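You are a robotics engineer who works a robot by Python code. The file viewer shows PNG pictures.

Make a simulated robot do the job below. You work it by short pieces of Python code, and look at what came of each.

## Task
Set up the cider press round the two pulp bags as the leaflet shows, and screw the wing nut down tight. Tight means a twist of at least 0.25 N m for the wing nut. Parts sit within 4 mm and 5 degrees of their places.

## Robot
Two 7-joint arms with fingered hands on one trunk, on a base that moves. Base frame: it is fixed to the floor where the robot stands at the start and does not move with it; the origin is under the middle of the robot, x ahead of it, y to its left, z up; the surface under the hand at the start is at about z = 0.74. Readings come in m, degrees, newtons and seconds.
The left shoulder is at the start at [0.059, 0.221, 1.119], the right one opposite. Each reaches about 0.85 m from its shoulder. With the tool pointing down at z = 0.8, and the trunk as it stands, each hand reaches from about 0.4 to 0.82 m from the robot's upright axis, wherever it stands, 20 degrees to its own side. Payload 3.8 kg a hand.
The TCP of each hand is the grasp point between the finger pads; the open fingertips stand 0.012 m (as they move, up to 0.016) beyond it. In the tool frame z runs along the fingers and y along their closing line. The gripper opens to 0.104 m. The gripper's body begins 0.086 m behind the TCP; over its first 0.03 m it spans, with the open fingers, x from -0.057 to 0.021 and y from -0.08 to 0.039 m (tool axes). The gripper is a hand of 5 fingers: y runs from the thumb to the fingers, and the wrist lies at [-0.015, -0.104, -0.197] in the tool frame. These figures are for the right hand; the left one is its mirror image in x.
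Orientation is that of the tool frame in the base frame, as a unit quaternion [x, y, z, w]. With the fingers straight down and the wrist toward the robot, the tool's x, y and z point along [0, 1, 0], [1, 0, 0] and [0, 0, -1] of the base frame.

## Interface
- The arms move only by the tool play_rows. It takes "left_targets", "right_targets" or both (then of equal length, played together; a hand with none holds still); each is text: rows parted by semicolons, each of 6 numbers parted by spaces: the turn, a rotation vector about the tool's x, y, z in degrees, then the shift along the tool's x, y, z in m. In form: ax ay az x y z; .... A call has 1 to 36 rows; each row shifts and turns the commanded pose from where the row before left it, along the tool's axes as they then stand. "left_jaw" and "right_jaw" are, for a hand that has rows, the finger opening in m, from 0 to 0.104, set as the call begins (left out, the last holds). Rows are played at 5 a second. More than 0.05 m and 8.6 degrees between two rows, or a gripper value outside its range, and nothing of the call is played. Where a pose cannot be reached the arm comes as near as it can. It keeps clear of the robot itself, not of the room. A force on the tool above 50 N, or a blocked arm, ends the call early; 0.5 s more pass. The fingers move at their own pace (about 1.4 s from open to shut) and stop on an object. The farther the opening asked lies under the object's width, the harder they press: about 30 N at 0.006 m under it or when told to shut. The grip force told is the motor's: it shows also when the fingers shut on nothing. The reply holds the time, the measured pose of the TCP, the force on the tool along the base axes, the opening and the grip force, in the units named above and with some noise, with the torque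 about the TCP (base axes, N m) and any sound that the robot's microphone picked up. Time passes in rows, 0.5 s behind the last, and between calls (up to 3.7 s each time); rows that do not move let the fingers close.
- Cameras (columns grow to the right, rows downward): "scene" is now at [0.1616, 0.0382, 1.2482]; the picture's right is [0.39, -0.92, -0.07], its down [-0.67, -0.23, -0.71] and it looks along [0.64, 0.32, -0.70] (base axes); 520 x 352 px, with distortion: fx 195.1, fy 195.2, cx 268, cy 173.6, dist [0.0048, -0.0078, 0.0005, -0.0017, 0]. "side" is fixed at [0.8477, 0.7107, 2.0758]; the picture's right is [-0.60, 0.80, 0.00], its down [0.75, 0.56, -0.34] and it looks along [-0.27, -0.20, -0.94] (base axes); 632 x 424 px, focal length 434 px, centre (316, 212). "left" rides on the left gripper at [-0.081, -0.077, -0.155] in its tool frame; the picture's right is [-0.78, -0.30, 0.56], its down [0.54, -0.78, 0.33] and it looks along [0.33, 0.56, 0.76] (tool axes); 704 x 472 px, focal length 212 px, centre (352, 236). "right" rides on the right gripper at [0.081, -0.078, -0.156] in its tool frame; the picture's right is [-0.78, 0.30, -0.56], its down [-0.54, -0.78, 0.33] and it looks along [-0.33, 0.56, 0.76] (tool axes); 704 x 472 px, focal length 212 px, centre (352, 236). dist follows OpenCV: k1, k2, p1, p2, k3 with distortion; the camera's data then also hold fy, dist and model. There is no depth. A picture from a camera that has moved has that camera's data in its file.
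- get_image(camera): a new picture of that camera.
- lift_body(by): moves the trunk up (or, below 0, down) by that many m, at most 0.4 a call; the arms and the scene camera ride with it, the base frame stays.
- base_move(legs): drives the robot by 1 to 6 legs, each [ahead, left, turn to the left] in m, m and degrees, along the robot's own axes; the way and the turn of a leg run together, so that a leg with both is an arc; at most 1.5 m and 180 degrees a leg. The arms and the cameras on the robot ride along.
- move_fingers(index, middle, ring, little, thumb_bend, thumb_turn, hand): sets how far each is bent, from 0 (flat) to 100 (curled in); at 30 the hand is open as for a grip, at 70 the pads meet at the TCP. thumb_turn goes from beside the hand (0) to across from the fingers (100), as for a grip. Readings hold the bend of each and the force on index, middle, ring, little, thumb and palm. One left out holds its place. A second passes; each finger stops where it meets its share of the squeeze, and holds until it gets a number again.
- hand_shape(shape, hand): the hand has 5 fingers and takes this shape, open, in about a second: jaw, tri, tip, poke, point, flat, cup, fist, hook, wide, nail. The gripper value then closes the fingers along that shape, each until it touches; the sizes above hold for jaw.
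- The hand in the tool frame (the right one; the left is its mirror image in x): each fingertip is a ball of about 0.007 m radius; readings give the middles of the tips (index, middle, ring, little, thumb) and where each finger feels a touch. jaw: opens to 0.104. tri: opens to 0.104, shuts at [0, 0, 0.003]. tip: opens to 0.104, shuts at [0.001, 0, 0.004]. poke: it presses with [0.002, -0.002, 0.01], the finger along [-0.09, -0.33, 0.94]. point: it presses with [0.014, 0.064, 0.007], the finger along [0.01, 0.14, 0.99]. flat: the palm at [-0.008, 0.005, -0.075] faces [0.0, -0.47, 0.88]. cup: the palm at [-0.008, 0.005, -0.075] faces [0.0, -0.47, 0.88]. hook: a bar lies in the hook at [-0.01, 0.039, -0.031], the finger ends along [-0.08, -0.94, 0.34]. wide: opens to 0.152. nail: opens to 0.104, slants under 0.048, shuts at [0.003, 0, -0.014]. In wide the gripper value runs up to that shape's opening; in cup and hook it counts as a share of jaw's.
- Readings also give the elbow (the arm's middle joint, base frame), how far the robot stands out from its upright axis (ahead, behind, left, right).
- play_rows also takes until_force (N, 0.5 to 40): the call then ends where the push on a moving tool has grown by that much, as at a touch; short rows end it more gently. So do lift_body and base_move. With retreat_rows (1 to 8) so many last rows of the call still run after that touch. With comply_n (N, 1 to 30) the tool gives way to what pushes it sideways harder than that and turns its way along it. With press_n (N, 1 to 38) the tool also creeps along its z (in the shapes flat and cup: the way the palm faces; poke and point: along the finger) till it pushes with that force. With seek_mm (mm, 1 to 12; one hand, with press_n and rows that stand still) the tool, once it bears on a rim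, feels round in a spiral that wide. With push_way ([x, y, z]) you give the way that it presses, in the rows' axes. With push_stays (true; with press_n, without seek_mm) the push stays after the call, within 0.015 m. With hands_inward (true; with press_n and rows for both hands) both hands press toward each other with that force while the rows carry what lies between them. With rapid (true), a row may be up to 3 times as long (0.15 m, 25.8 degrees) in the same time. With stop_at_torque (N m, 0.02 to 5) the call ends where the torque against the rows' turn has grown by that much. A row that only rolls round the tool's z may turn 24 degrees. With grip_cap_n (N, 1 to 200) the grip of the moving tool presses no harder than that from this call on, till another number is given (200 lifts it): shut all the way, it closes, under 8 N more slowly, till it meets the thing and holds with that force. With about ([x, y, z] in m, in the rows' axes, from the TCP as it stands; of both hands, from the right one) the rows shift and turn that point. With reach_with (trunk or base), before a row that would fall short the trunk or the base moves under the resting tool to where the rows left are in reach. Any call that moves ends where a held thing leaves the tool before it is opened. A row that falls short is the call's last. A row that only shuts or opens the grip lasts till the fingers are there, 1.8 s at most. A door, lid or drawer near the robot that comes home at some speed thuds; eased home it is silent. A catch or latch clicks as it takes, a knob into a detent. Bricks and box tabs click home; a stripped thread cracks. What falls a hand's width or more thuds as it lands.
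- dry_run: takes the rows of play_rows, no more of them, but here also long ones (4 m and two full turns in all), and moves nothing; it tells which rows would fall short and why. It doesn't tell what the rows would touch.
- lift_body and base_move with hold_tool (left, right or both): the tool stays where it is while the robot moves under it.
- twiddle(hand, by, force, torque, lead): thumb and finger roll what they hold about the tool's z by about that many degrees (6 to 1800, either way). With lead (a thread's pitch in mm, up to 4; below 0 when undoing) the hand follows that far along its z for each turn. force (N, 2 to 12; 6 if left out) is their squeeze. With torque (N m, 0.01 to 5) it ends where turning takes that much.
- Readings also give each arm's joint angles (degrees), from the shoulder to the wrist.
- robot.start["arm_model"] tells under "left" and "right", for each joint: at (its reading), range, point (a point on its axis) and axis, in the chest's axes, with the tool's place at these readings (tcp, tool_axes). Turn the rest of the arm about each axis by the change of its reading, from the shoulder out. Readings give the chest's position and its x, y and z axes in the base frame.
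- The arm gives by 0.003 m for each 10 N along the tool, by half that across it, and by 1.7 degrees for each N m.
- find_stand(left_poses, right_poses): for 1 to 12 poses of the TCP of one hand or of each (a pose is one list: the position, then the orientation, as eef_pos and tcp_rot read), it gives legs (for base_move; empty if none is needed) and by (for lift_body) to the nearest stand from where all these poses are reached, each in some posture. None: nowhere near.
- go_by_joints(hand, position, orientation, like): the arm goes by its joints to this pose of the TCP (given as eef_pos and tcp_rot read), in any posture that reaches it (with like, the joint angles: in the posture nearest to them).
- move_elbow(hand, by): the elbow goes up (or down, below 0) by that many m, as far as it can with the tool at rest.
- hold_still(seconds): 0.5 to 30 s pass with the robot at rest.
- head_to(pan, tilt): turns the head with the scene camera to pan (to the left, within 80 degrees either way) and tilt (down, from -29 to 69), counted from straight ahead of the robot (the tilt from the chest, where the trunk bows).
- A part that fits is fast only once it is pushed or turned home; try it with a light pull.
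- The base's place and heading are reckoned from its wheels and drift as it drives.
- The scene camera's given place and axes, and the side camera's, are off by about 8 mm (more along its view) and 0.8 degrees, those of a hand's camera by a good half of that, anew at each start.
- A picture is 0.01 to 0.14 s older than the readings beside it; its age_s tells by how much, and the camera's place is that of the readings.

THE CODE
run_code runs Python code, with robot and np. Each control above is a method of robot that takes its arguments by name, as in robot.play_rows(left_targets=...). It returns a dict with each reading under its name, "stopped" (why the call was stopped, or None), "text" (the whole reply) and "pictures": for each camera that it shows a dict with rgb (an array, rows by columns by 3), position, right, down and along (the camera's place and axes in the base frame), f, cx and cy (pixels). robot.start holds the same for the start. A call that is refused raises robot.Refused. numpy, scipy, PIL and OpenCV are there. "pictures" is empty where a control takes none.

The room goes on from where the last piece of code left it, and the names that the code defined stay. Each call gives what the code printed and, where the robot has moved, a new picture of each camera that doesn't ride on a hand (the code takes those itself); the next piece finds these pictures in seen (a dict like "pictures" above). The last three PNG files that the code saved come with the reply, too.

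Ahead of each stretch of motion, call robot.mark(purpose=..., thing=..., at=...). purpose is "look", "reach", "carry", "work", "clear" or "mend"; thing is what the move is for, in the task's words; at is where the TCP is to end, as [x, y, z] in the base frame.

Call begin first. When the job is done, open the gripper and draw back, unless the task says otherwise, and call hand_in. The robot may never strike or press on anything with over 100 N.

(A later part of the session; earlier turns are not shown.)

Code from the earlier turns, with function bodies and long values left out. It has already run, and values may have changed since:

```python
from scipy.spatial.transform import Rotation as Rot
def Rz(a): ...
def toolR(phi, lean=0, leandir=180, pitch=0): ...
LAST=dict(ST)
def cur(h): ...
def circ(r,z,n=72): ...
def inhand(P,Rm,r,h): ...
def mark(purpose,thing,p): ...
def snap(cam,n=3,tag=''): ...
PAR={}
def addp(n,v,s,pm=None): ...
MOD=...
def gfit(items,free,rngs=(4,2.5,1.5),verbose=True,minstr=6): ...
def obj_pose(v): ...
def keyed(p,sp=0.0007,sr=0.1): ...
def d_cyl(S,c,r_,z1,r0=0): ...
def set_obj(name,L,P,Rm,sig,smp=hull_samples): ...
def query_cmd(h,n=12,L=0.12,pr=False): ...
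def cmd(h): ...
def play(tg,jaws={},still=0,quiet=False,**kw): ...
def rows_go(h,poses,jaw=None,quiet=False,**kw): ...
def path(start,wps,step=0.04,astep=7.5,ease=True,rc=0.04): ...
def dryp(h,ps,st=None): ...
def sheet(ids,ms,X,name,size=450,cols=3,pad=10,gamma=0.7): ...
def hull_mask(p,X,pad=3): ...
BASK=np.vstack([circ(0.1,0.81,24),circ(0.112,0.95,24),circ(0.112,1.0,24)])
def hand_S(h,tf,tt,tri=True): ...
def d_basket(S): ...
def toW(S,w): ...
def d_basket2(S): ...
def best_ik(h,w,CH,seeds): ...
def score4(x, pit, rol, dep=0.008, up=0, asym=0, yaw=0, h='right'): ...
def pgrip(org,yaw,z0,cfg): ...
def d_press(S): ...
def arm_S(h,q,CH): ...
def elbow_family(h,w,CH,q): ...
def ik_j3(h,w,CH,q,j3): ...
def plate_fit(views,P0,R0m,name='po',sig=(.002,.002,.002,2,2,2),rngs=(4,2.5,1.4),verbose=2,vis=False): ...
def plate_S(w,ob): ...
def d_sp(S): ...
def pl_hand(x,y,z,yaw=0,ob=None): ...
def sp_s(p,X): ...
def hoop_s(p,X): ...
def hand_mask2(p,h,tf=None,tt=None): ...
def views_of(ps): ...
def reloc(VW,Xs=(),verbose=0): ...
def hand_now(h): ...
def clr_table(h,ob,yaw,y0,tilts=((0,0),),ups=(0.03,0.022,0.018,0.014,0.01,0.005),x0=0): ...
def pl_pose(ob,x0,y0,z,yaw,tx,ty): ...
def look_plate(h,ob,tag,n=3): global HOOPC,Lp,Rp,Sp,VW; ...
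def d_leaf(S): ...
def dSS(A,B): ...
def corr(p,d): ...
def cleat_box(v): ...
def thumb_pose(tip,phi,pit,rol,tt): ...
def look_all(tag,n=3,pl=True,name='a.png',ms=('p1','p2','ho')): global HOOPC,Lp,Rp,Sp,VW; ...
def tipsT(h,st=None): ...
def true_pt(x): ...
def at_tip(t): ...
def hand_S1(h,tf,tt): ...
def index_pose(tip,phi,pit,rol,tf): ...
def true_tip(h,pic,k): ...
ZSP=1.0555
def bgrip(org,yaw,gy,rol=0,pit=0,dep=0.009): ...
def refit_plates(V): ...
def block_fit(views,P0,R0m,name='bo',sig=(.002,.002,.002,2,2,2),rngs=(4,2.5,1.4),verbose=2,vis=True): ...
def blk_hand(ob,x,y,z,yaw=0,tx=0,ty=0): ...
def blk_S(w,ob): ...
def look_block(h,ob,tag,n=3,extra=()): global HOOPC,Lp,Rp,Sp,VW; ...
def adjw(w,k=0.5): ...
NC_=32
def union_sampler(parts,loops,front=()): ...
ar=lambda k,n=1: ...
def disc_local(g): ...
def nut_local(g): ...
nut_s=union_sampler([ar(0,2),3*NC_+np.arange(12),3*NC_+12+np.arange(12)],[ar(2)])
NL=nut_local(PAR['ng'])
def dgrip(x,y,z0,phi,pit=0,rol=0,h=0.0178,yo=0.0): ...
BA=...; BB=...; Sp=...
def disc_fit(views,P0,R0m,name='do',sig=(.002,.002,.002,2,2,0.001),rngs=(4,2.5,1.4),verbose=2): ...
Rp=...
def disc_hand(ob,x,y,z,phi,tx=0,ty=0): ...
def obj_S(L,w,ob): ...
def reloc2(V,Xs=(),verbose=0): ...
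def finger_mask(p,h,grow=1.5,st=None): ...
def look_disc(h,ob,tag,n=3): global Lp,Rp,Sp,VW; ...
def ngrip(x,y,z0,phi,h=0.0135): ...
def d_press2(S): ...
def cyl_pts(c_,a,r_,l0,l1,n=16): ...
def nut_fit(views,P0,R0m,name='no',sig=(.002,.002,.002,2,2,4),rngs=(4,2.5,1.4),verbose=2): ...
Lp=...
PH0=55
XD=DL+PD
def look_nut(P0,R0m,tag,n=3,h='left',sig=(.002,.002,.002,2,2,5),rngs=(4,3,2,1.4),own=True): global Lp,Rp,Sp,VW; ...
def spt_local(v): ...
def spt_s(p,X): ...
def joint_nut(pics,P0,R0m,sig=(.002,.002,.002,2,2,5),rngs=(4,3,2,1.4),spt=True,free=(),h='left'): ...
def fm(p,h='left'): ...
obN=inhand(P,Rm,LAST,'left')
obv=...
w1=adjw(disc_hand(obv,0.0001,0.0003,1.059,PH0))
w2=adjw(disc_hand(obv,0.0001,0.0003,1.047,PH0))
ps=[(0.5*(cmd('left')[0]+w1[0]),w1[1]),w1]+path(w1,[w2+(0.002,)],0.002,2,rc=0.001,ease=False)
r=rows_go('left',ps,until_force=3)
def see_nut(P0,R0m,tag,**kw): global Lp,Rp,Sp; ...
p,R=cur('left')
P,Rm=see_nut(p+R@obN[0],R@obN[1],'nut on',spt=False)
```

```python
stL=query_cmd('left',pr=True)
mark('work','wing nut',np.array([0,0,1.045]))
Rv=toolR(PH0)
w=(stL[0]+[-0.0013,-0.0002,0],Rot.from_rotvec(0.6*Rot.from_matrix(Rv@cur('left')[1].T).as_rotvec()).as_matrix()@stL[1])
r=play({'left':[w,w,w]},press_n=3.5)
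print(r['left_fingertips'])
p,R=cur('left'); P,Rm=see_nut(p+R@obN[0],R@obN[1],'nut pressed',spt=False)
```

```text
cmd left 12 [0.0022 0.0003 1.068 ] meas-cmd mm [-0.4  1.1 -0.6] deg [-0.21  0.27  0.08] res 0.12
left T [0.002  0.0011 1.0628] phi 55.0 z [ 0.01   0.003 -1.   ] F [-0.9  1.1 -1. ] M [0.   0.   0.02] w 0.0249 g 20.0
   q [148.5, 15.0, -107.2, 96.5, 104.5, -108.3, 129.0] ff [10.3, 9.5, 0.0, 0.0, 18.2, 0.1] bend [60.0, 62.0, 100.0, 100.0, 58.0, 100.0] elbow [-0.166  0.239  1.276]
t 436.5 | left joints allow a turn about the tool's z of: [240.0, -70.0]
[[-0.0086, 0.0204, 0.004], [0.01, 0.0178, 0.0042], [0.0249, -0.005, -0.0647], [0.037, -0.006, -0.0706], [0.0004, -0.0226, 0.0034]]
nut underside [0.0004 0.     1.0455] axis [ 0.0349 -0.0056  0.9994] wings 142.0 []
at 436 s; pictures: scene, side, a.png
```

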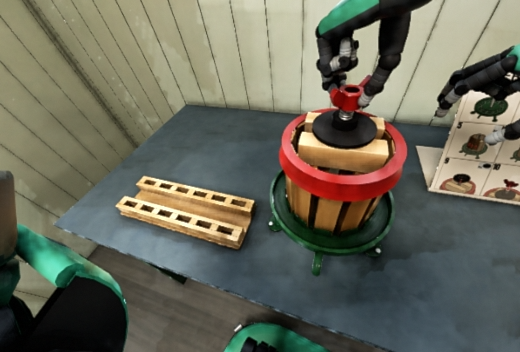

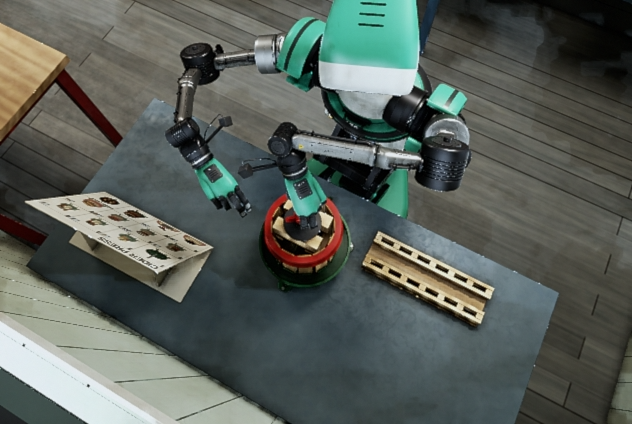

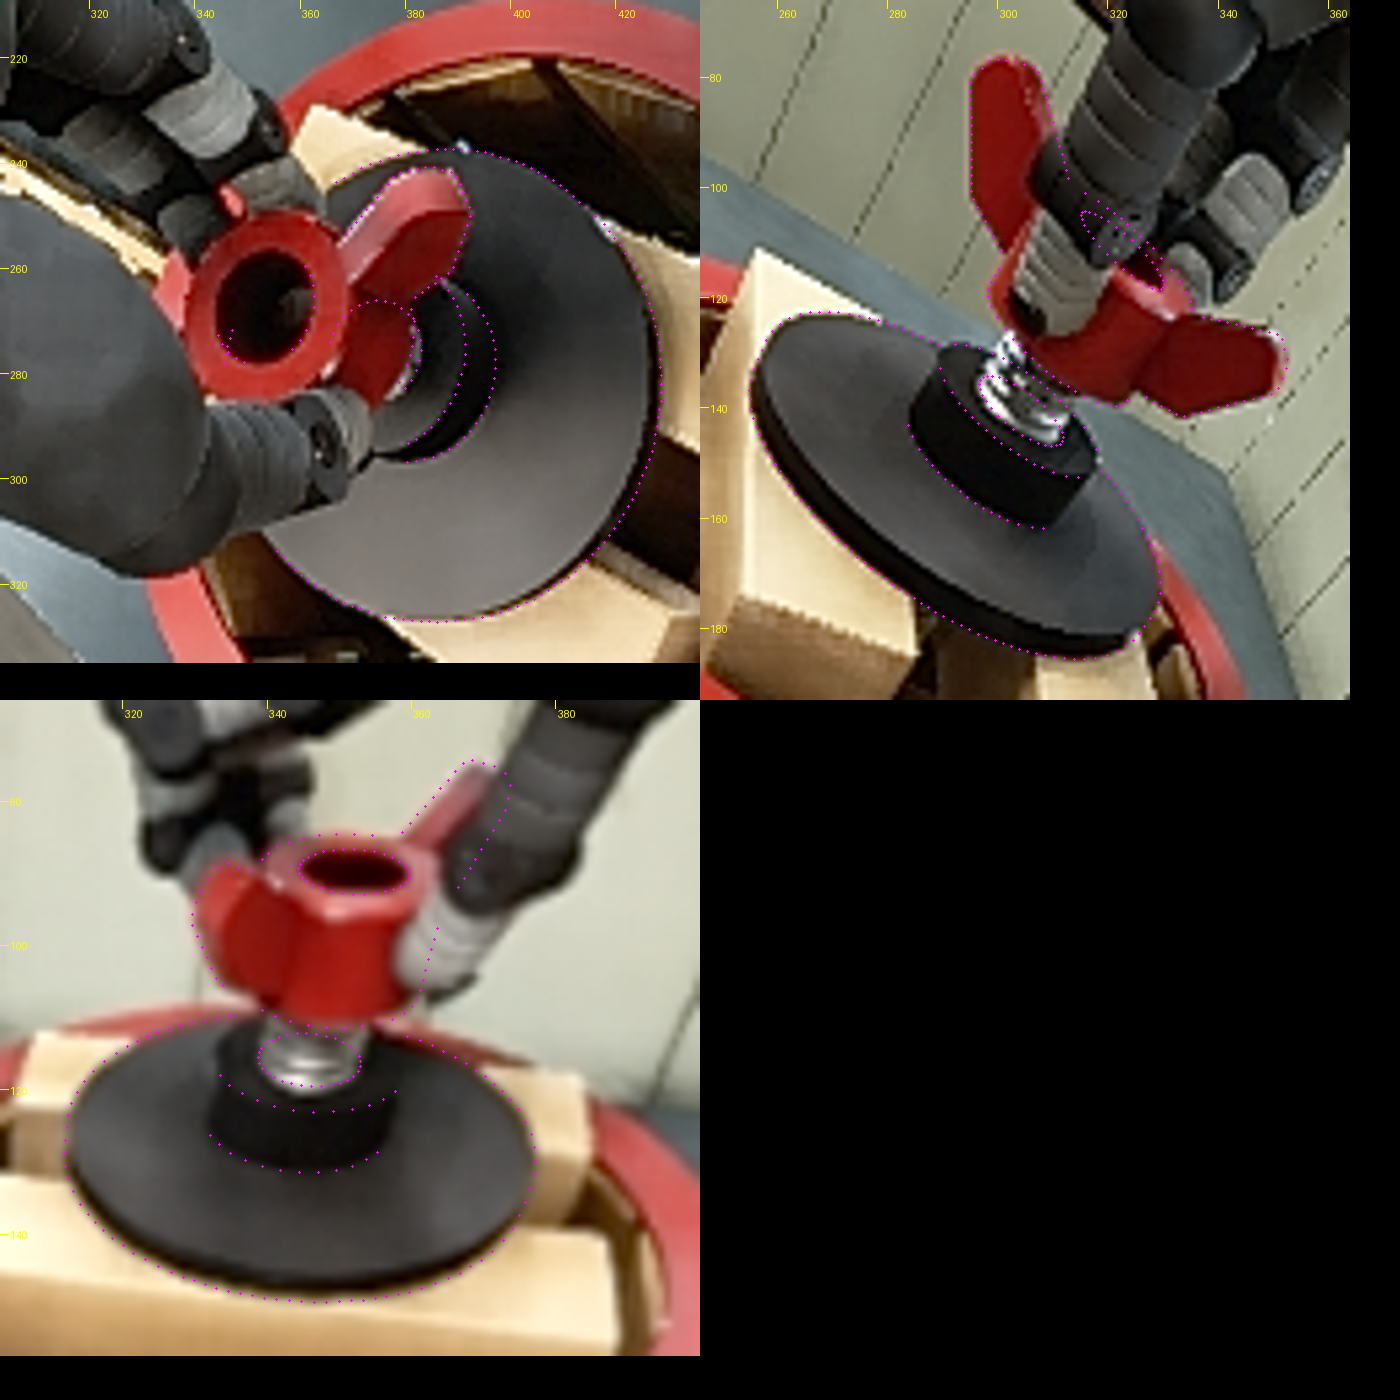

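```python
stL=query_cmd('left',pr=True); z0_=stL[0][2]
n_=24; ps=[]
for k in range(1,n_+1):
    f_=k/n_; ph=PH0-198*f_; R_=toolR(ph)
    c_=(1-f_)**2*np.array([0.0003,-0.0002])+(1-(1-f_)**2)*np.array([0.0001,0.0003])
    ps.append((np.r_[c_-(R_@[-0.0004,-0.001,0])[:2],z0_],R_))
print(stL[0],ps[0][0],ps[-1][0],np.degrees(Rot.from_matrix(stL[1].T@ps[0][1]).magnitude()))
d=dryp('left',ps); print(d)
if 'every row' in d:
    r=rows_go('left',ps,press_n=3.5,stop_at_torque=0.15)
    print(r['left_fingertips'])
    p,R=cur('left'); P,Rm=see_nut(np.array([0.0003,0.0002,p[2]-0.0173]),Rz(np.degrees(np.arctan2(R[1,1],R[0,1]))+87),'nut started',spt=False,sig=(.002,.002,.002,2,2,8),rngs=(6,4,3,2,1.4))
```

```text
cmd left 12 [ 0.0014 -0.0006  1.0633] meas-cmd mm [ 0.6  1.7 -0.5] deg [-0.05 -0.12  0.12] res 0.18
[ 0.0014 -0.0006  1.0633] [0.0007 0.0008 1.0633] [-0.0005 -0.0006  1.0633] 8.129476840876846
every row is in reach
left T [-0.     -0.0011  1.0598] phi -143.0 z [-0.003 -0.005 -1.   ] F [ 2.2 -3.1  1.1] M [-0.04  0.05  0.05] w 0.0258 g 20.4
   q [111.0, 25.1, -70.7, 74.3, 130.5, -107.1, -73.4] ff [10.1, 11.3, 0.0, 0.1, 18.1, 0.0] bend [60.0, 61.0, 100.0, 100.0, 58.0, 100.0] elbow [-0.102  0.282  1.125]
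t 441.7 | left joints allow a turn about the tool's z of: [40.0, -270.0]
[[-0.0086, 0.0204, 0.004], [0.0102, 0.0196, 0.0029], [0.0249, -0.005, -0.0647], [0.037, -0.006, -0.0706], [-0.0006, -0.0216, 0.0029]]
nut underside [0.0001 0.0005 1.0414] axis [-0.001  -0.0012  1.    ] wings -53.8 []
at 442 s; pictures: scene, side, a.png
```

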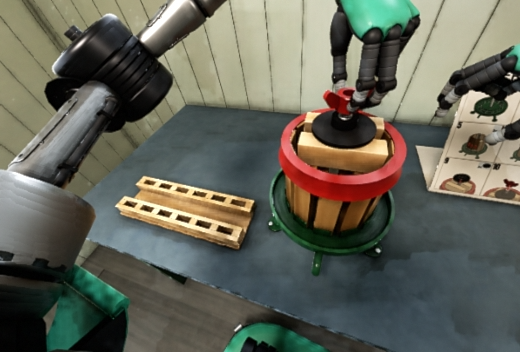

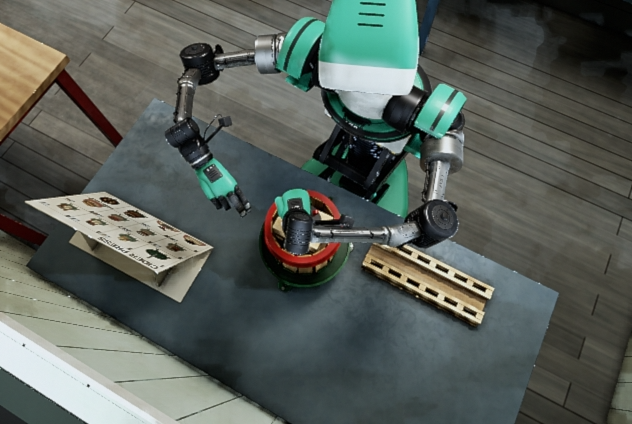

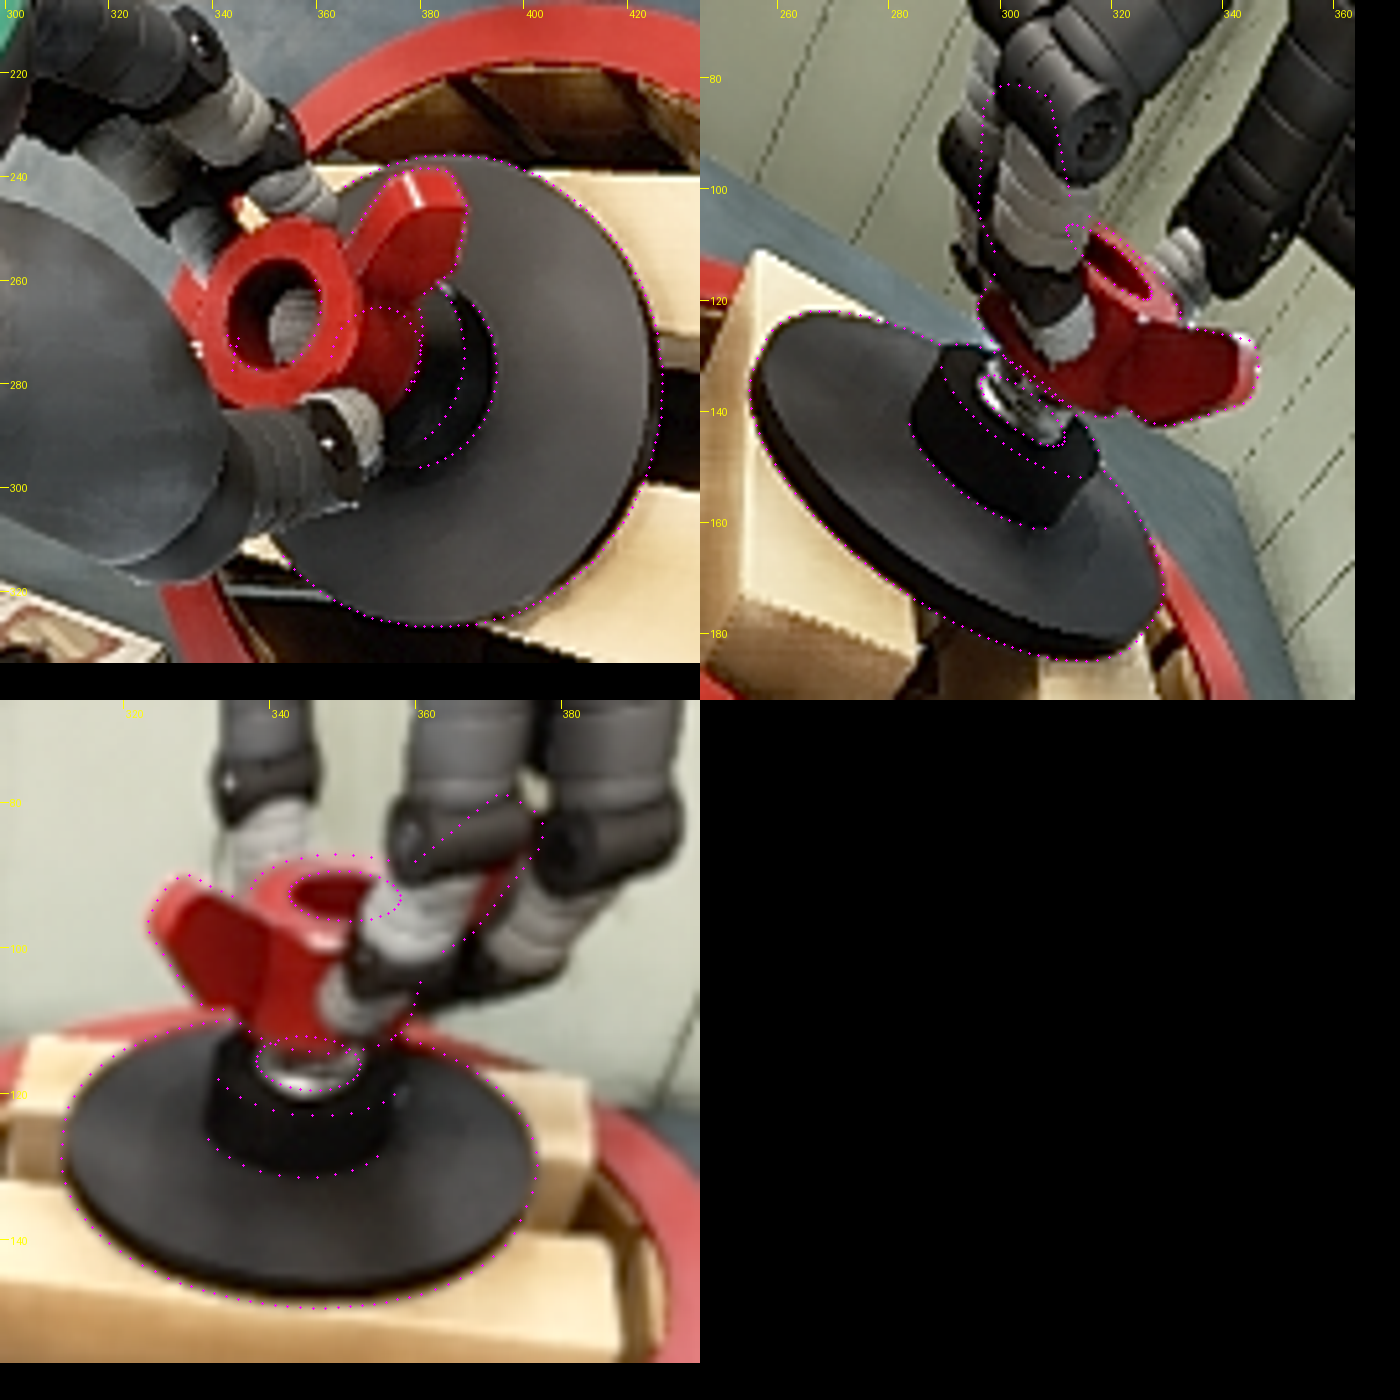

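```python
stL=query_cmd('left',pr=True); AX=np.array([0.0001,0.0004]); ZN0=P[2]; WG0=PAR['no'][5]
a_,b_=true_tip('left',Lp,cur('left')[0]); DTL=b_-a_; print('true minus reading',DTL)
TTO=0.047; TFO=0.046; RHO=0.031; HT=0.021
def spin_pose(head,zn,phi,rho=RHO,ht=HT,dt=None):
    R=toolR(phi); a=np.radians(head); tip=np.r_[AX+rho*np.array([np.cos(a),np.sin(a)]),zn+ht]
    return tip-R@[0,-TTO,0.003]-(DTL if dt is None else dt),R
LAG=np.degrees(np.arcsin((0.0078+0.00375)/RHO)); print(LAG)
def nut_S(zn,wg):
    g=PAR['ng']; pts=[]
    for s_ in np.arange(0.018,0.0409,0.002):
        zl=np.interp(s_,[0.014,g[5],g[7]],[g[4],g[6],g[8]]); zh=np.interp(s_,[0.014,g[11],g[9],g[7]],[g[13],g[12],g[10],g[8]])
        for z_ in np.linspace(zl,zh,6):
            for sx in(1,-1): pts.append([sx*s_,0,z_])
    X=np.array(pts)@Rz(wg).T+np.r_[AX,zn]; return np.c_[X,np.full(len(X),0.00375)]
def spin_check(ps,heads,zs,wgs):
    SR=toW(hand_S('right',0.037,0.038),cur('right')); H0=hand_S('left',TFO,TTO); th=(H0[:,1]<-0.03)&(H0[:,2]>-0.05); out=[]
    for w,hd,zn,wg in zip(ps,heads,zs,wgs):
        S=toW(H0,w); S[:,:3]+=DTL; Wn=nut_S(zn,wg)
        out.append((round(hd),'thumb-wing %.0f hub %.0f'%(dSS(S[th],Wn)*1e3,d_cyl(S[th],AX,0.0176,zn+0.0235).min()*1e3),'rest-wing %.0f sp %.0f disc %.0f R %.0f'%(d_cyl(S[~th],AX,0.0412,zn+0.035).min()*1e3,d_sp(S)*1e3,d_cyl(S,AX,0.02,1.028).min()*1e3,dSS(S,SR)*1e3)))
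    return out
PHS=-143; heads=[30,12]+list(np.arange(-12,-33-361,-27.2))
wgs=[min(WG0,h_-LAG) for h_ in heads]; zs=[ZN0-0.004*(WG0-w_)/360 for w_ in wgs]
ps=[spin_pose(h_,z_,PHS) for h_,z_ in zip(heads,zs)]
pre=[stL,(stL[0]+[0,0,0.002],stL[1]),(0.5*(stL[0]+spin_pose(37,ZN0,PHS)[0])+[0,0,0.001],toolR(PHS))]
for o in spin_check(ps,heads,zs,wgs): print(o)
print(dryp('left',pre+ps))
```

```text
cmd left 12 [0.     0.0004 1.0579] meas-cmd mm [-0.1 -1.5  1.9] deg [-0.22  0.16 -0.08] res 0.17
true minus reading [-0.002  -0.0002 -0.0002]
21.874860651209
(30, 'thumb-wing 23 hub 6', 'rest-wing 14 sp 15 disc 29 R 94')
(12, 'thumb-wing 17 hub 6', 'rest-wing 17 sp 15 disc 29 R 85')
(-12, 'thumb-wing 9 hub 6', 'rest-wing 24 sp 15 disc 29 R 74')
(-39, 'thumb-wing -1 hub 6', 'rest-wing 32 sp 15 disc 29 R 65')
(-66, 'thumb-wing -1 hub 6', 'rest-wing 32 sp 14 disc 29 R 64')
(-94, 'thumb-wing -0 hub 6', 'rest-wing 32 sp 14 disc 28 R 71')
(-121, 'thumb-wing 0 hub 6', 'rest-wing 32 sp 14 disc 28 R 83')
(-148, 'thumb-wing 1 hub 6', 'rest-wing 32 sp 14 disc 28 R 96')
(-175, 'thumb-wing 1 hub 6', 'rest-wing 32 sp 14 disc 27 R 109')
(-202, 'thumb-wing 1 hub 6', 'rest-wing 31 sp 14 disc 27 R 118')
(-230, 'thumb-wing 1 hub 6', 'rest-wing 22 sp 14 disc 27 R 121')
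(-257, 'thumb-wing 1 hub 6', 'rest-wing 18 sp 14 disc 27 R 119')
(-284, 'thumb-wing 1 hub 6', 'rest-wing 18 sp 14 disc 26 R 112')
(-311, 'thumb-wing 0 hub 6', 'rest-wing 15 sp 14 disc 26 R 102')
(-338, 'thumb-wing -0 hub 6', 'rest-wing 15 sp 14 disc 26 R 88')
(-366, 'thumb-wing -1 hub 6', 'rest-wing 22 sp 14 disc 25 R 75')
(-393, 'thumb-wing -1 hub 6', 'rest-wing 31 sp 14 disc 25 R 65')
every row is in reach
at 442 s; pictures: scene, side
```

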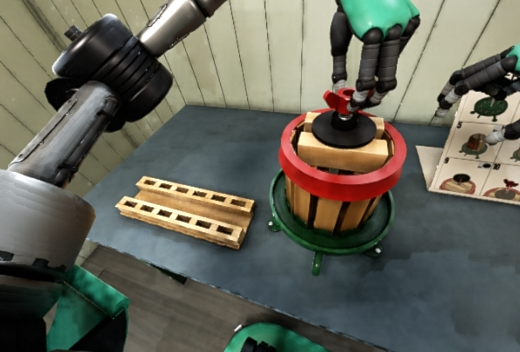

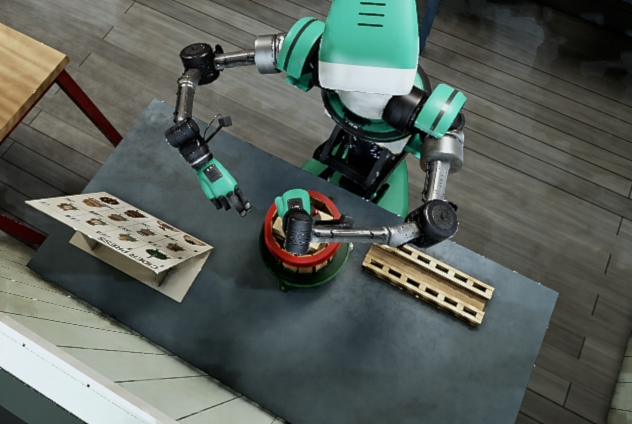

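```python
DTL=DTL*0.7
ps=[spin_pose(h_,z_,PHS) for h_,z_ in zip(heads,zs)]
pre=[(stL[0]+[0,0,0.0015],stL[1]),(stL[0]+[0,0,0.004],stL[1]),(0.5*(stL[0]+spin_pose(37,ZN0,PHS)[0])+[0,0,0.002],toolR(PHS))]
mark('work','wing nut',ps[-1][0])
r=rows_go('left',pre+ps,jaw=0.078)
print(r['left_fingertips'],r.get('left_touch'))
P,Rm=see_nut(np.r_[AX,zs[-1]],Rz(wgs[-1]),'spin1',spt=False,sig=(.001,.001,.003,0.5,0.5,15),rngs=(8,6,4,3,2,1.4))
print('expected',zs[-1],wgs[-1]%360,true_tip('left',Lp,4))
```

```text
left T [-0.0114 -0.0422  1.0604] phi -142.9 z [-0.001  0.003 -1.   ] F [ 0.1  1.7 -0.5] M [-0.   -0.02  0.04] w 0.08 g 0.0
   q [111.1, 18.9, -70.4, 72.3, 129.0, -104.8, -70.1] ff [0.1, 0.0, 0.1, 0.1, 1.3, 0.1] bend [40.0, 40.0, 95.0, 96.0, 39.0, 99.0] elbow [-0.095  0.25   1.127]
t 446.2 | left joints allow a turn about the tool's z of: [30.0, -260.0]
   err mm [-1.4  2.3 -1.1] deg [0.16 0.04 0.06]
[[-0.0095, 0.0458, 0.0036], [0.0091, 0.0466, 0.0042], [0.0245, -0.0066, -0.056], [0.0362, -0.0083, -0.0615], [0.0014, -0.0482, 0.003]] [None, None, None, None, [0.0017, -0.042, 0.001]]
nut underside [0.0001 0.0007 1.0374] axis [ 0.0003 -0.0019  1.    ] wings -46.9 []
expected 1.0373778711006871 305.3251393487909 (array([ 0.0279, -0.0143,  1.0574]), array([ 0.0272, -0.0137,  1.0575]))
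at 446 s; pictures: scene, side, a.png
```

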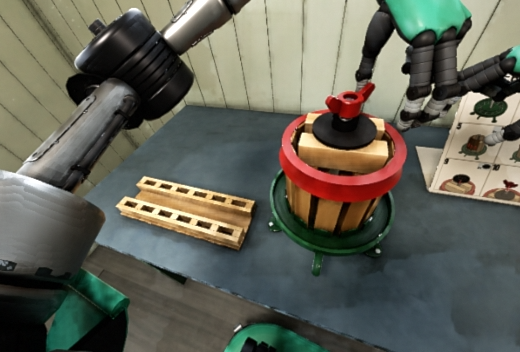

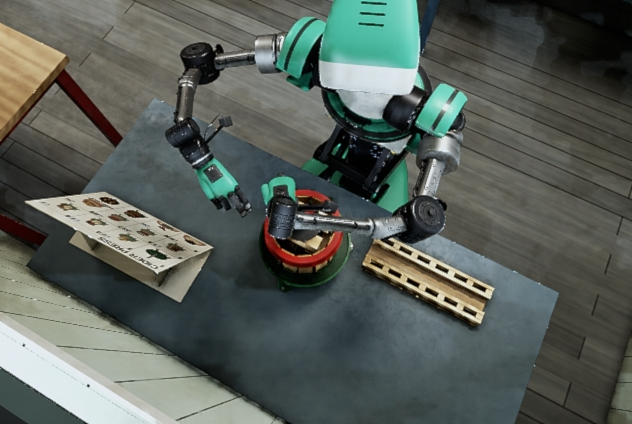

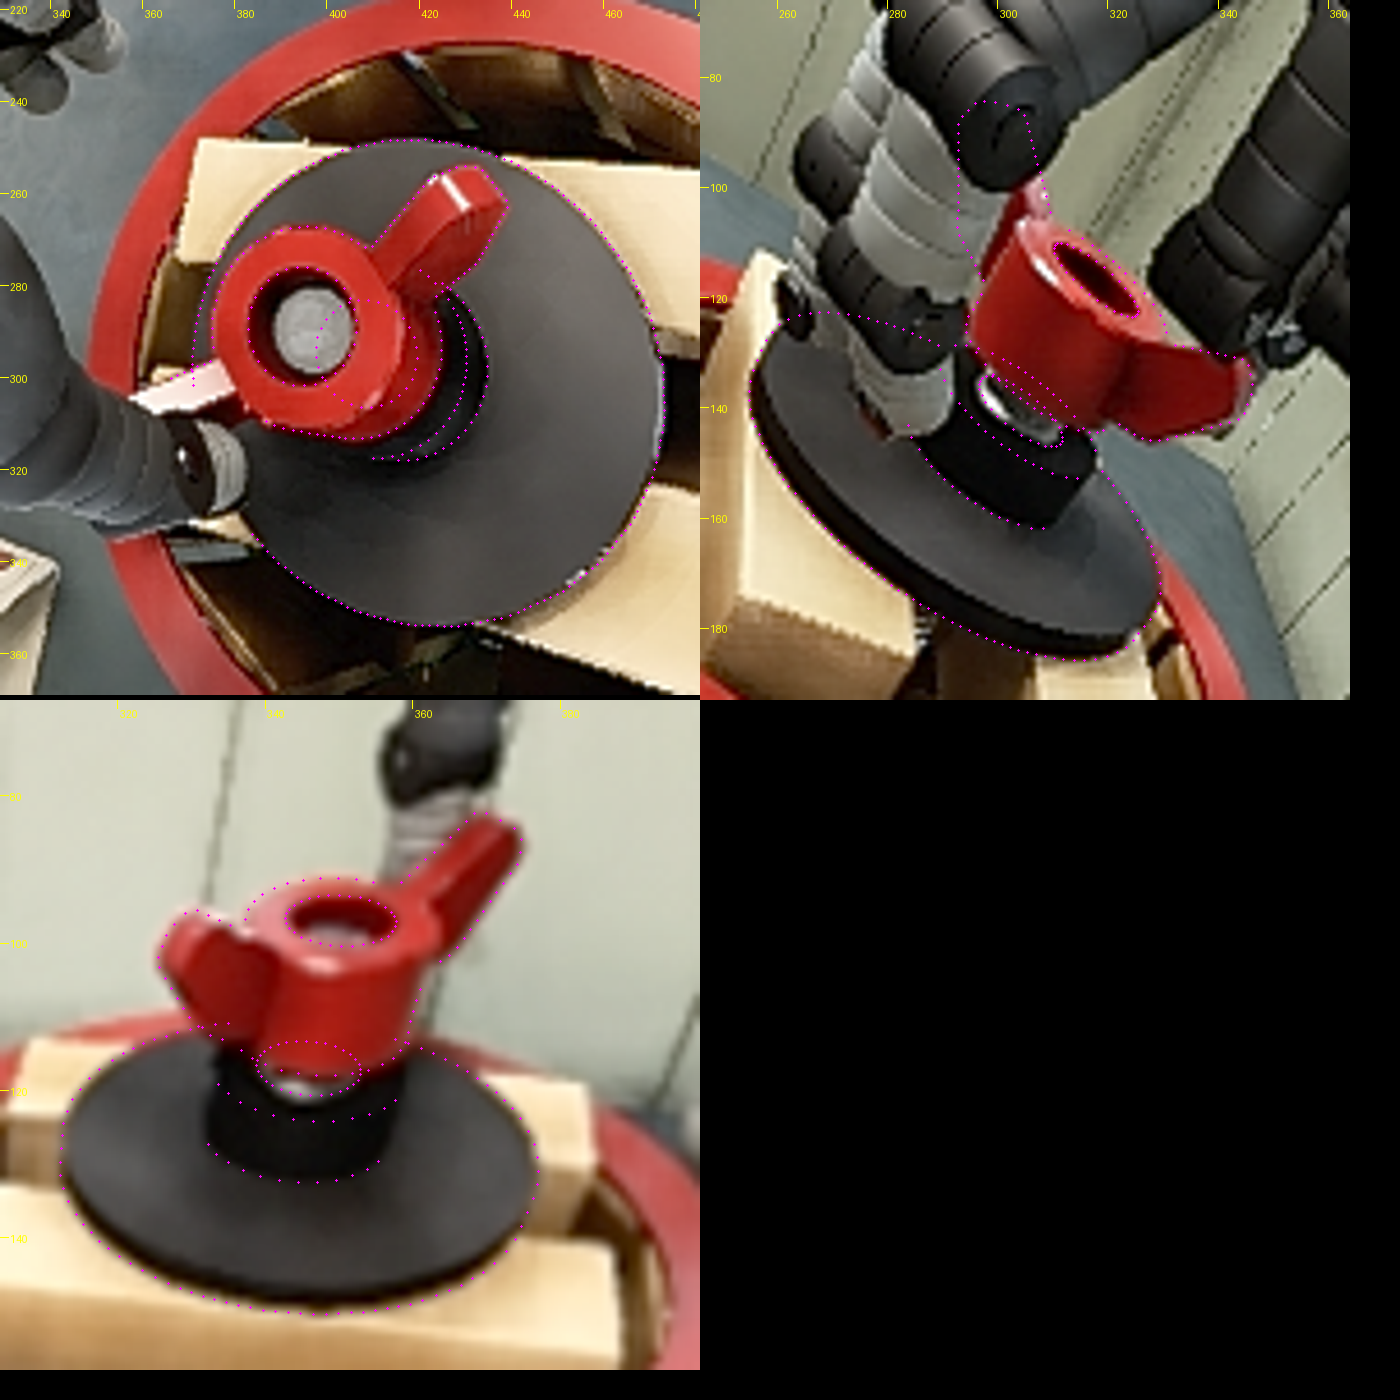

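```python
ZN1=P[2]; H1=-393.0
heads=list(H1-np.linspace(0,720,27)[1:]); heads[0]=H1-18; heads[-1]=H1-720; heads[-2]=H1-700
zs=[ZN1-0.004*(H1-h_)/360 for h_ in heads]
ps=[spin_pose(h_,z_,PHS) for h_,z_ in zip(heads,zs)]
ck=spin_check(ps,heads,zs,[h_-LAG for h_ in heads]); print(ck[-1],ck[-4],ck[-7])
d=dryp('left',ps); print(d,np.diff([H1]+heads).round())
if 'every row' in d:
    mark('work','wing nut',ps[-1][0])
    r=rows_go('left',ps)
    P,Rm=see_nut(np.r_[AX,zs[-1]],Rz(-47),'spin2',spt=False,sig=(.001,.001,.003,0.5,0.5,15),rngs=(8,6,4,3,2,1.4),free=['d1'])
    print('expected',zs[-1],true_tip('left',Lp,4))
```

```text
(-1113, 'thumb-wing -1 hub 6', 'rest-wing 31 sp 13 disc 18 R 61') (-1030, 'thumb-wing 0 hub 6', 'rest-wing 15 sp 13 disc 19 R 99') (-947, 'thumb-wing 1 hub 6', 'rest-wing 23 sp 14 disc 19 R 118')
every row is in reach [-18. -37. -28. -28. -28. -28. -28. -28. -28. -28. -28. -28. -28. -28. -28. -28. -28. -28. -28. -28. -28. -28. -28. -28. -35. -20.]
left T [-0.0111 -0.0451  1.0535] phi -142.9 z [-0.001  0.003 -1.   ] F [ 0.7  1.2 -0.5] M [-0.01  0.02  0.  ] w 0.0796 g 0.1
   q [110.8, 19.1, -70.5, 73.1, 128.7, -104.3, -70.0] ff [0.0, 0.0, 0.0, 0.1, 1.3, 0.0] bend [40.0, 40.0, 95.0, 96.0, 40.0, 99.0] elbow [-0.095  0.252  1.122]
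t 452.0 | left joints allow a turn about the tool's z of: [40.0, -260.0]
   err mm [-1.  -0.5 -0. ] deg [0.16 0.04 0.06]
nut underside [0.0002 0.0005 1.0295] axis [-0.0022 -0.0015  1.    ] wings -48.9 [('d1', array([0.0009, 0.0001, 1.0174, 0.2491, 0.284 , 0.    ]))]
expected 1.0294111029565471 (array([ 0.0282, -0.0172,  1.0505]), array([ 0.0279, -0.0173,  1.0494]))
at 452 s; pictures: scene, side, a.png
```

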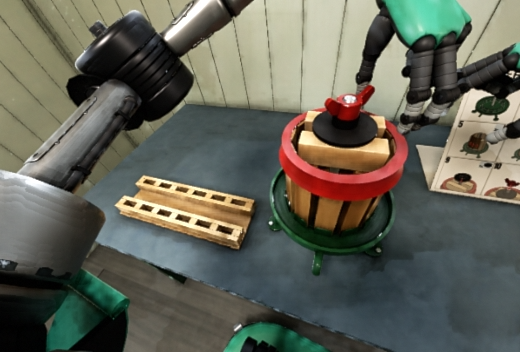

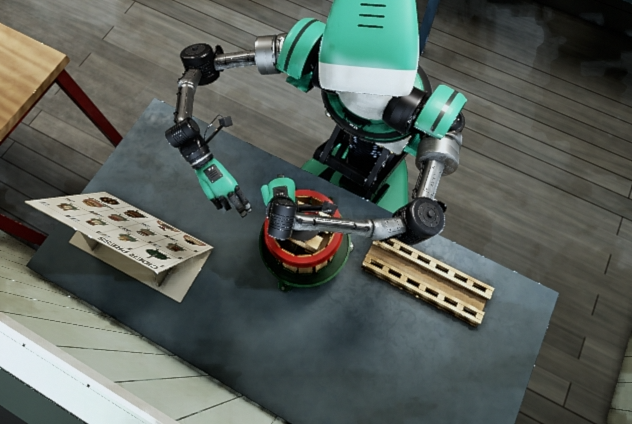

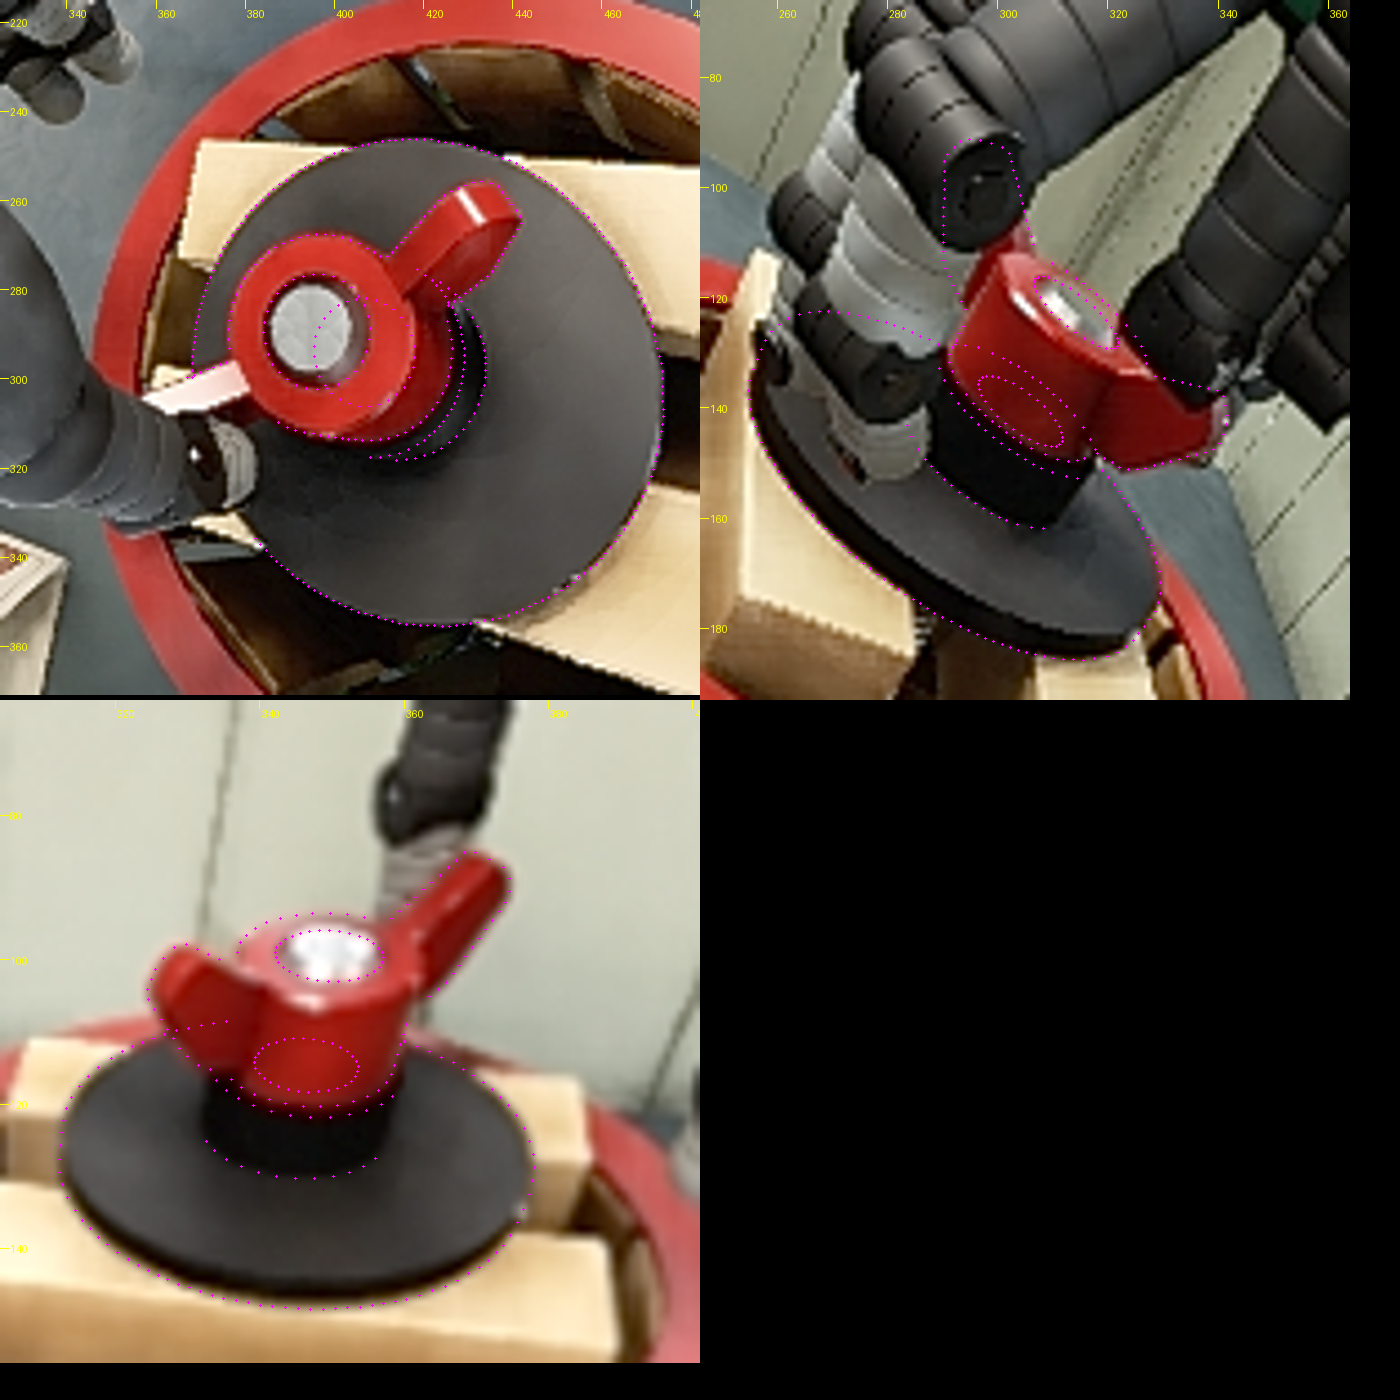

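```python
ZN2=P[2]; H2=-1113.0
heads=list(H2-9.0*np.arange(1,33)); zs=[ZN2-0.004*(H2-h_)/360 for h_ in heads]
ps=[spin_pose(h_,z_,PHS) for h_,z_ in zip(heads,zs)]
mark('work','wing nut',ps[16][0])
r=rows_go('left',ps,until_force=4.5)
tp=tipsT('left')[4]+DTL; hd=np.degrees(np.arctan2(tp[1]-AX[1],tp[0]-AX[0])); turned=(-31.7-hd)%360; print('thumb',tp,hd,'turned',turned,r.get('left_touch'))
P,Rm=see_nut(np.r_[AX,ZN2-0.004*turned/360],Rz(hd-20),'spin3',spt=False,sig=(.001,.001,.003,0.5,0.5,15),rngs=(8,6,4,3,2,1.4),free=['d1'])
```

```text
STOPPED: stopped in row 23 (left hand): the force on the tool changed by as much as was asked; the commanded pose now lies on the row's line, as far along as the tool got
left T [-0.0625 -0.0102  1.0515] phi -143.6 z [-0.002  0.004 -1.   ] F [-2.  -2.7 -0.8] M [ 0.04  0.04 -0.04] w 0.0788 g 0.1
   q [109.0, 29.9, -68.4, 91.1, 132.3, -100.9, -63.6] ff [0.0, 0.0, 0.0, 0.0, 2.7, 0.0] bend [40.0, 40.0, 95.0, 96.0, 40.0, 99.0] elbow [-0.104  0.308  1.113]
t 457.1 | left joints allow a turn about the tool's z of: [90.0, -260.0] / stopped in row 23 (left hand): the force on the tool changed by as much as was asked; the commanded pose now lies on the row's line, as far along as the tool got
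thumb [-0.0265  0.0175  1.0483] 147.22268708743036 turned 181.07731291256965 [None, None, None, None, [0.0006, -0.0557, -0.0089]]
nut underside [-0.      0.0005  1.0274] axis [-0.0004  0.0026  1.    ] wings 117.3 [('d1', array([ 0.0009,  0.0002,  1.0171, -0.0674,  0.1505, -0.    ]))]
at 457 s; pictures: scene, side, a.png
```

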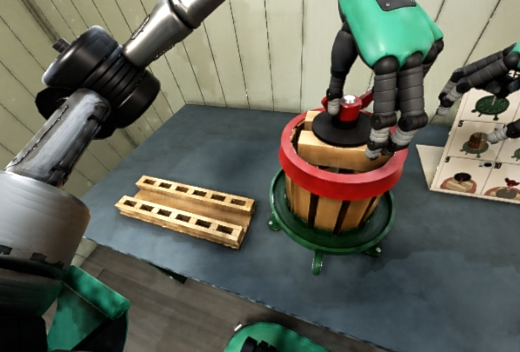

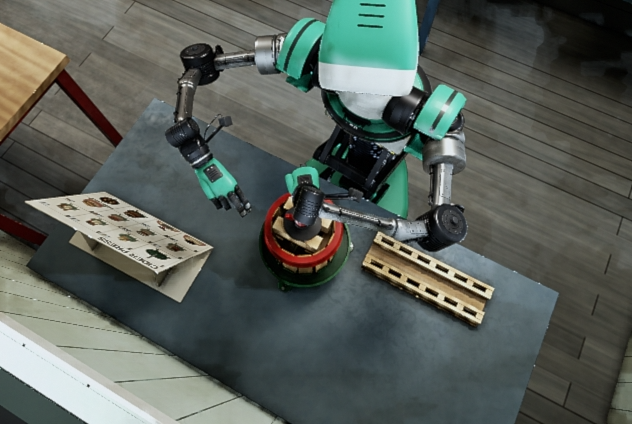

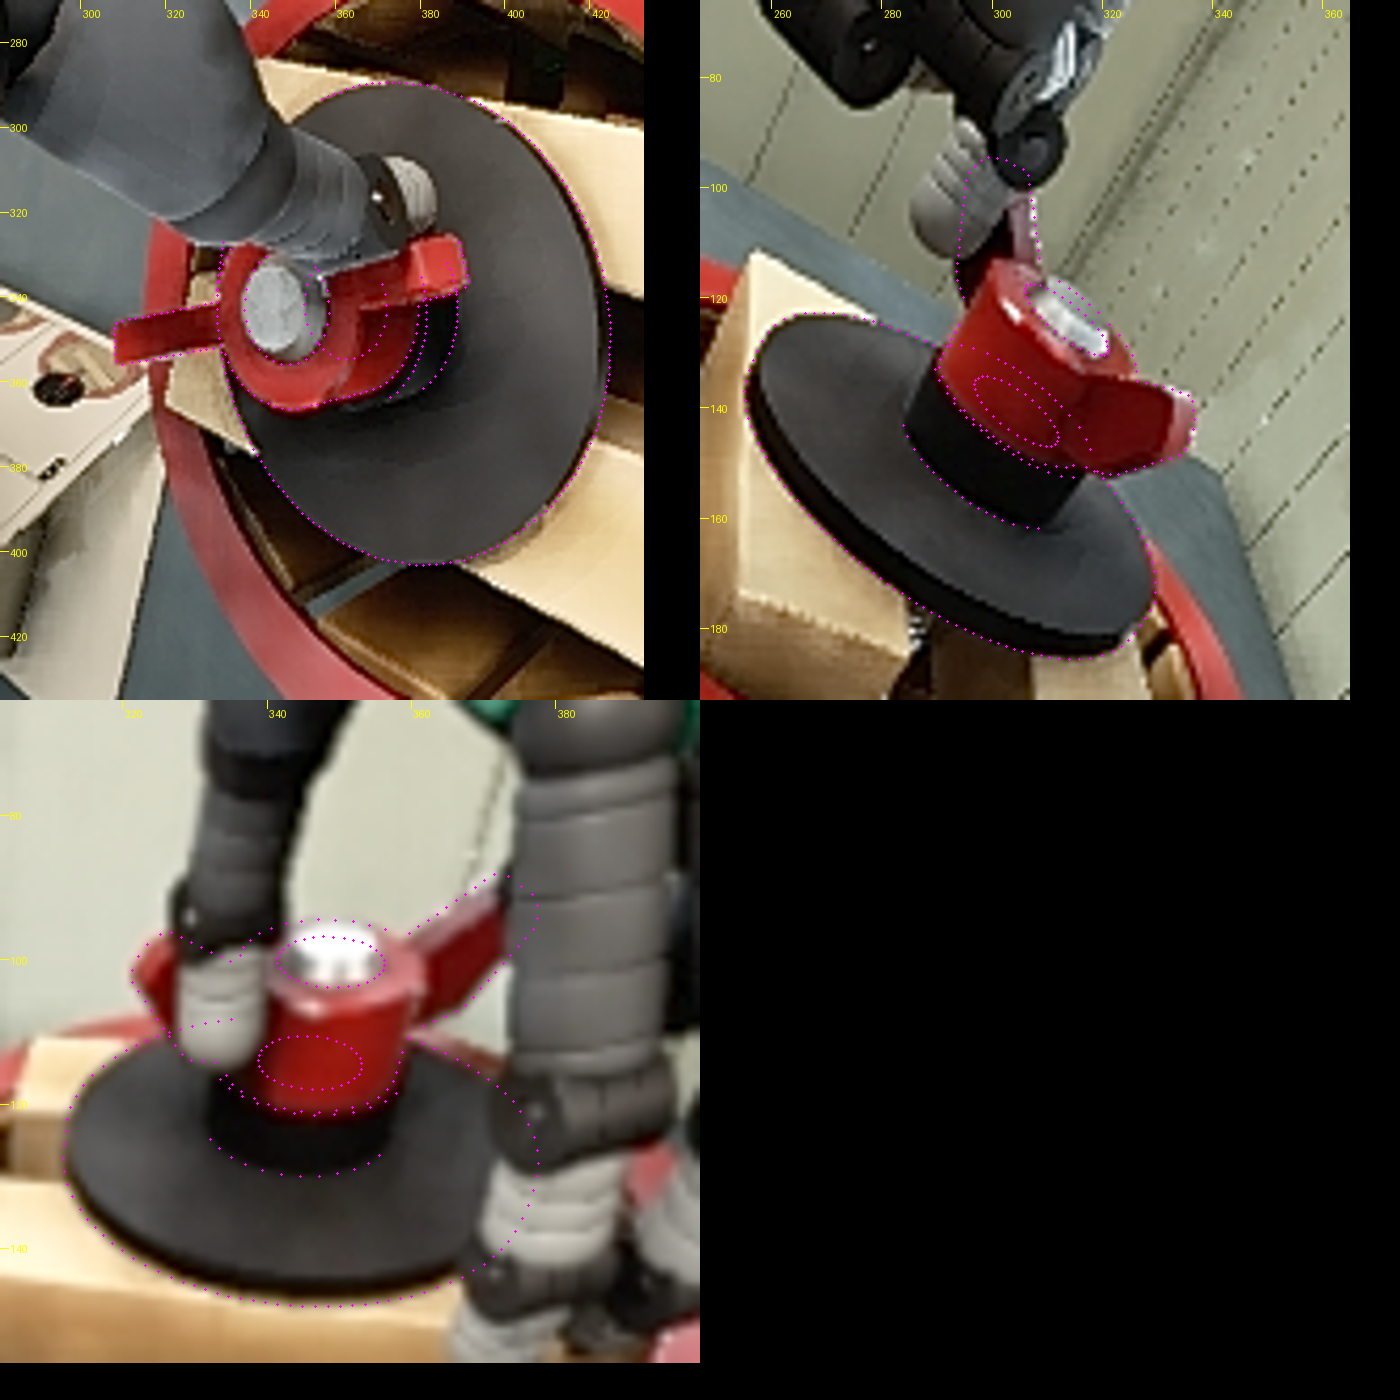

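```python
stL=query_cmd('left',pr=True); ZN3=P[2]; WG3=PAR['no'][5]; PHT=WG3-90+3
t0=stL[0]+stL[1]@[0,-TTO,0.003]+DTL; h0=np.degrees(np.arctan2(t0[1]-AX[1],t0[0]-AX[0])); r0=np.hypot(*(t0[:2]-AX)); ph0=np.degrees(np.arctan2(stL[1][1,1],stL[1][0,1])); print(h0,r0,ph0,t0)
n_=21; ps=[]; hs=[]
DT2=np.array([-0.0012,0.0003,0.0])
for k in range(1,n_+1):
    f_=k/n_; g_=min(1,f_*1.6)
    hd=h0+(PHT+180-h0)*(1-(1-f_)**2); rho=r0+(0.036-r0)*min(1,f_*4)+(TTO-0.036)*max(0,(f_-0.7)/0.3); ht=(t0[2]-ZN3)+(0.0135-(t0[2]-ZN3))*f_**2
    ps.append(spin_pose(hd,ZN3,ph0+(PHT-ph0)*f_,rho,ht,dt=DTL*(1-f_)+DT2*f_)); hs.append(hd)
SR=toW(hand_S('right',0.037,0.038),cur('right')); Wn=nut_S(ZN3,WG3)
for w,hd in zip(ps,hs):
    S=toW(hand_S('left',TFO,TTO),w); S[:,:3]+=DTL; print(round(hd),w[0].round(3),'wing %.0f hub %.0f R %.0f'%(dSS(S,Wn)*1e3,d_cyl(S,AX,0.0176,ZN3+0.0235).min()*1e3,dSS(S,SR)*1e3))
print(dryp('left',ps+[(ps[-1][0],Rz(-a)@ps[-1][1]) for a in range(15,151,15)]))
```

```text
cmd left 12 [-0.0625 -0.0086  1.0517] meas-cmd mm [-0.  -1.6 -0.2] deg [ 0.13  0.18 -0.52] res 0.2
144.0502124067195 0.032639571569362855 -143.0391609660689 [-0.0263  0.0196  1.0487]
150 [-0.061 -0.016  1.052] wing 7 hub 8 R 110
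156 [-0.058 -0.024  1.052] wing 10 hub 9 R 101
162 [-0.054 -0.03   1.052] wing 13 hub 10 R 94
167 [-0.049 -0.036  1.052] wing 16 hub 10 R 89
172 [-0.044 -0.04   1.051] wing 18 hub 11 R 85
177 [-0.037 -0.044  1.051] wing 20 hub 11 R 72
181 [-0.031 -0.047  1.051] wing 21 hub 11 R 60
185 [-0.024 -0.049  1.051] wing 20 hub 11 R 52
189 [-0.017 -0.049  1.05 ] wing 17 hub 11 R 46
192 [-0.011 -0.048  1.05 ] wing 16 hub 11 R 45
195 [-0.005 -0.046  1.05 ] wing 14 hub 11 R 43
198 [ 0.001 -0.044  1.049] wing 14 hub 11 R 45
201 [ 0.006 -0.04   1.049] wing 15 hub 11 R 51
203 [ 0.01  -0.035  1.048] wing 18 hub 11 R 60
205 [ 0.013 -0.031  1.048] wing 21 hub 11 R 71
207 [ 0.013 -0.026  1.047] wing 25 hub 13 R 82
208 [ 0.013 -0.021  1.047] wing 27 hub 15 R 94
209 [ 0.012 -0.016  1.046] wing 25 hub 16 R 105
210 [ 0.009 -0.01   1.045] wing 18 hub 18 R 113
210 [ 0.006 -0.005  1.045] wing 12 hub 20 R 105
210 [0.001 0.    1.044] wing 9 hub 21 R 100
every row is in reach
at 457 s; pictures: scene, side
```

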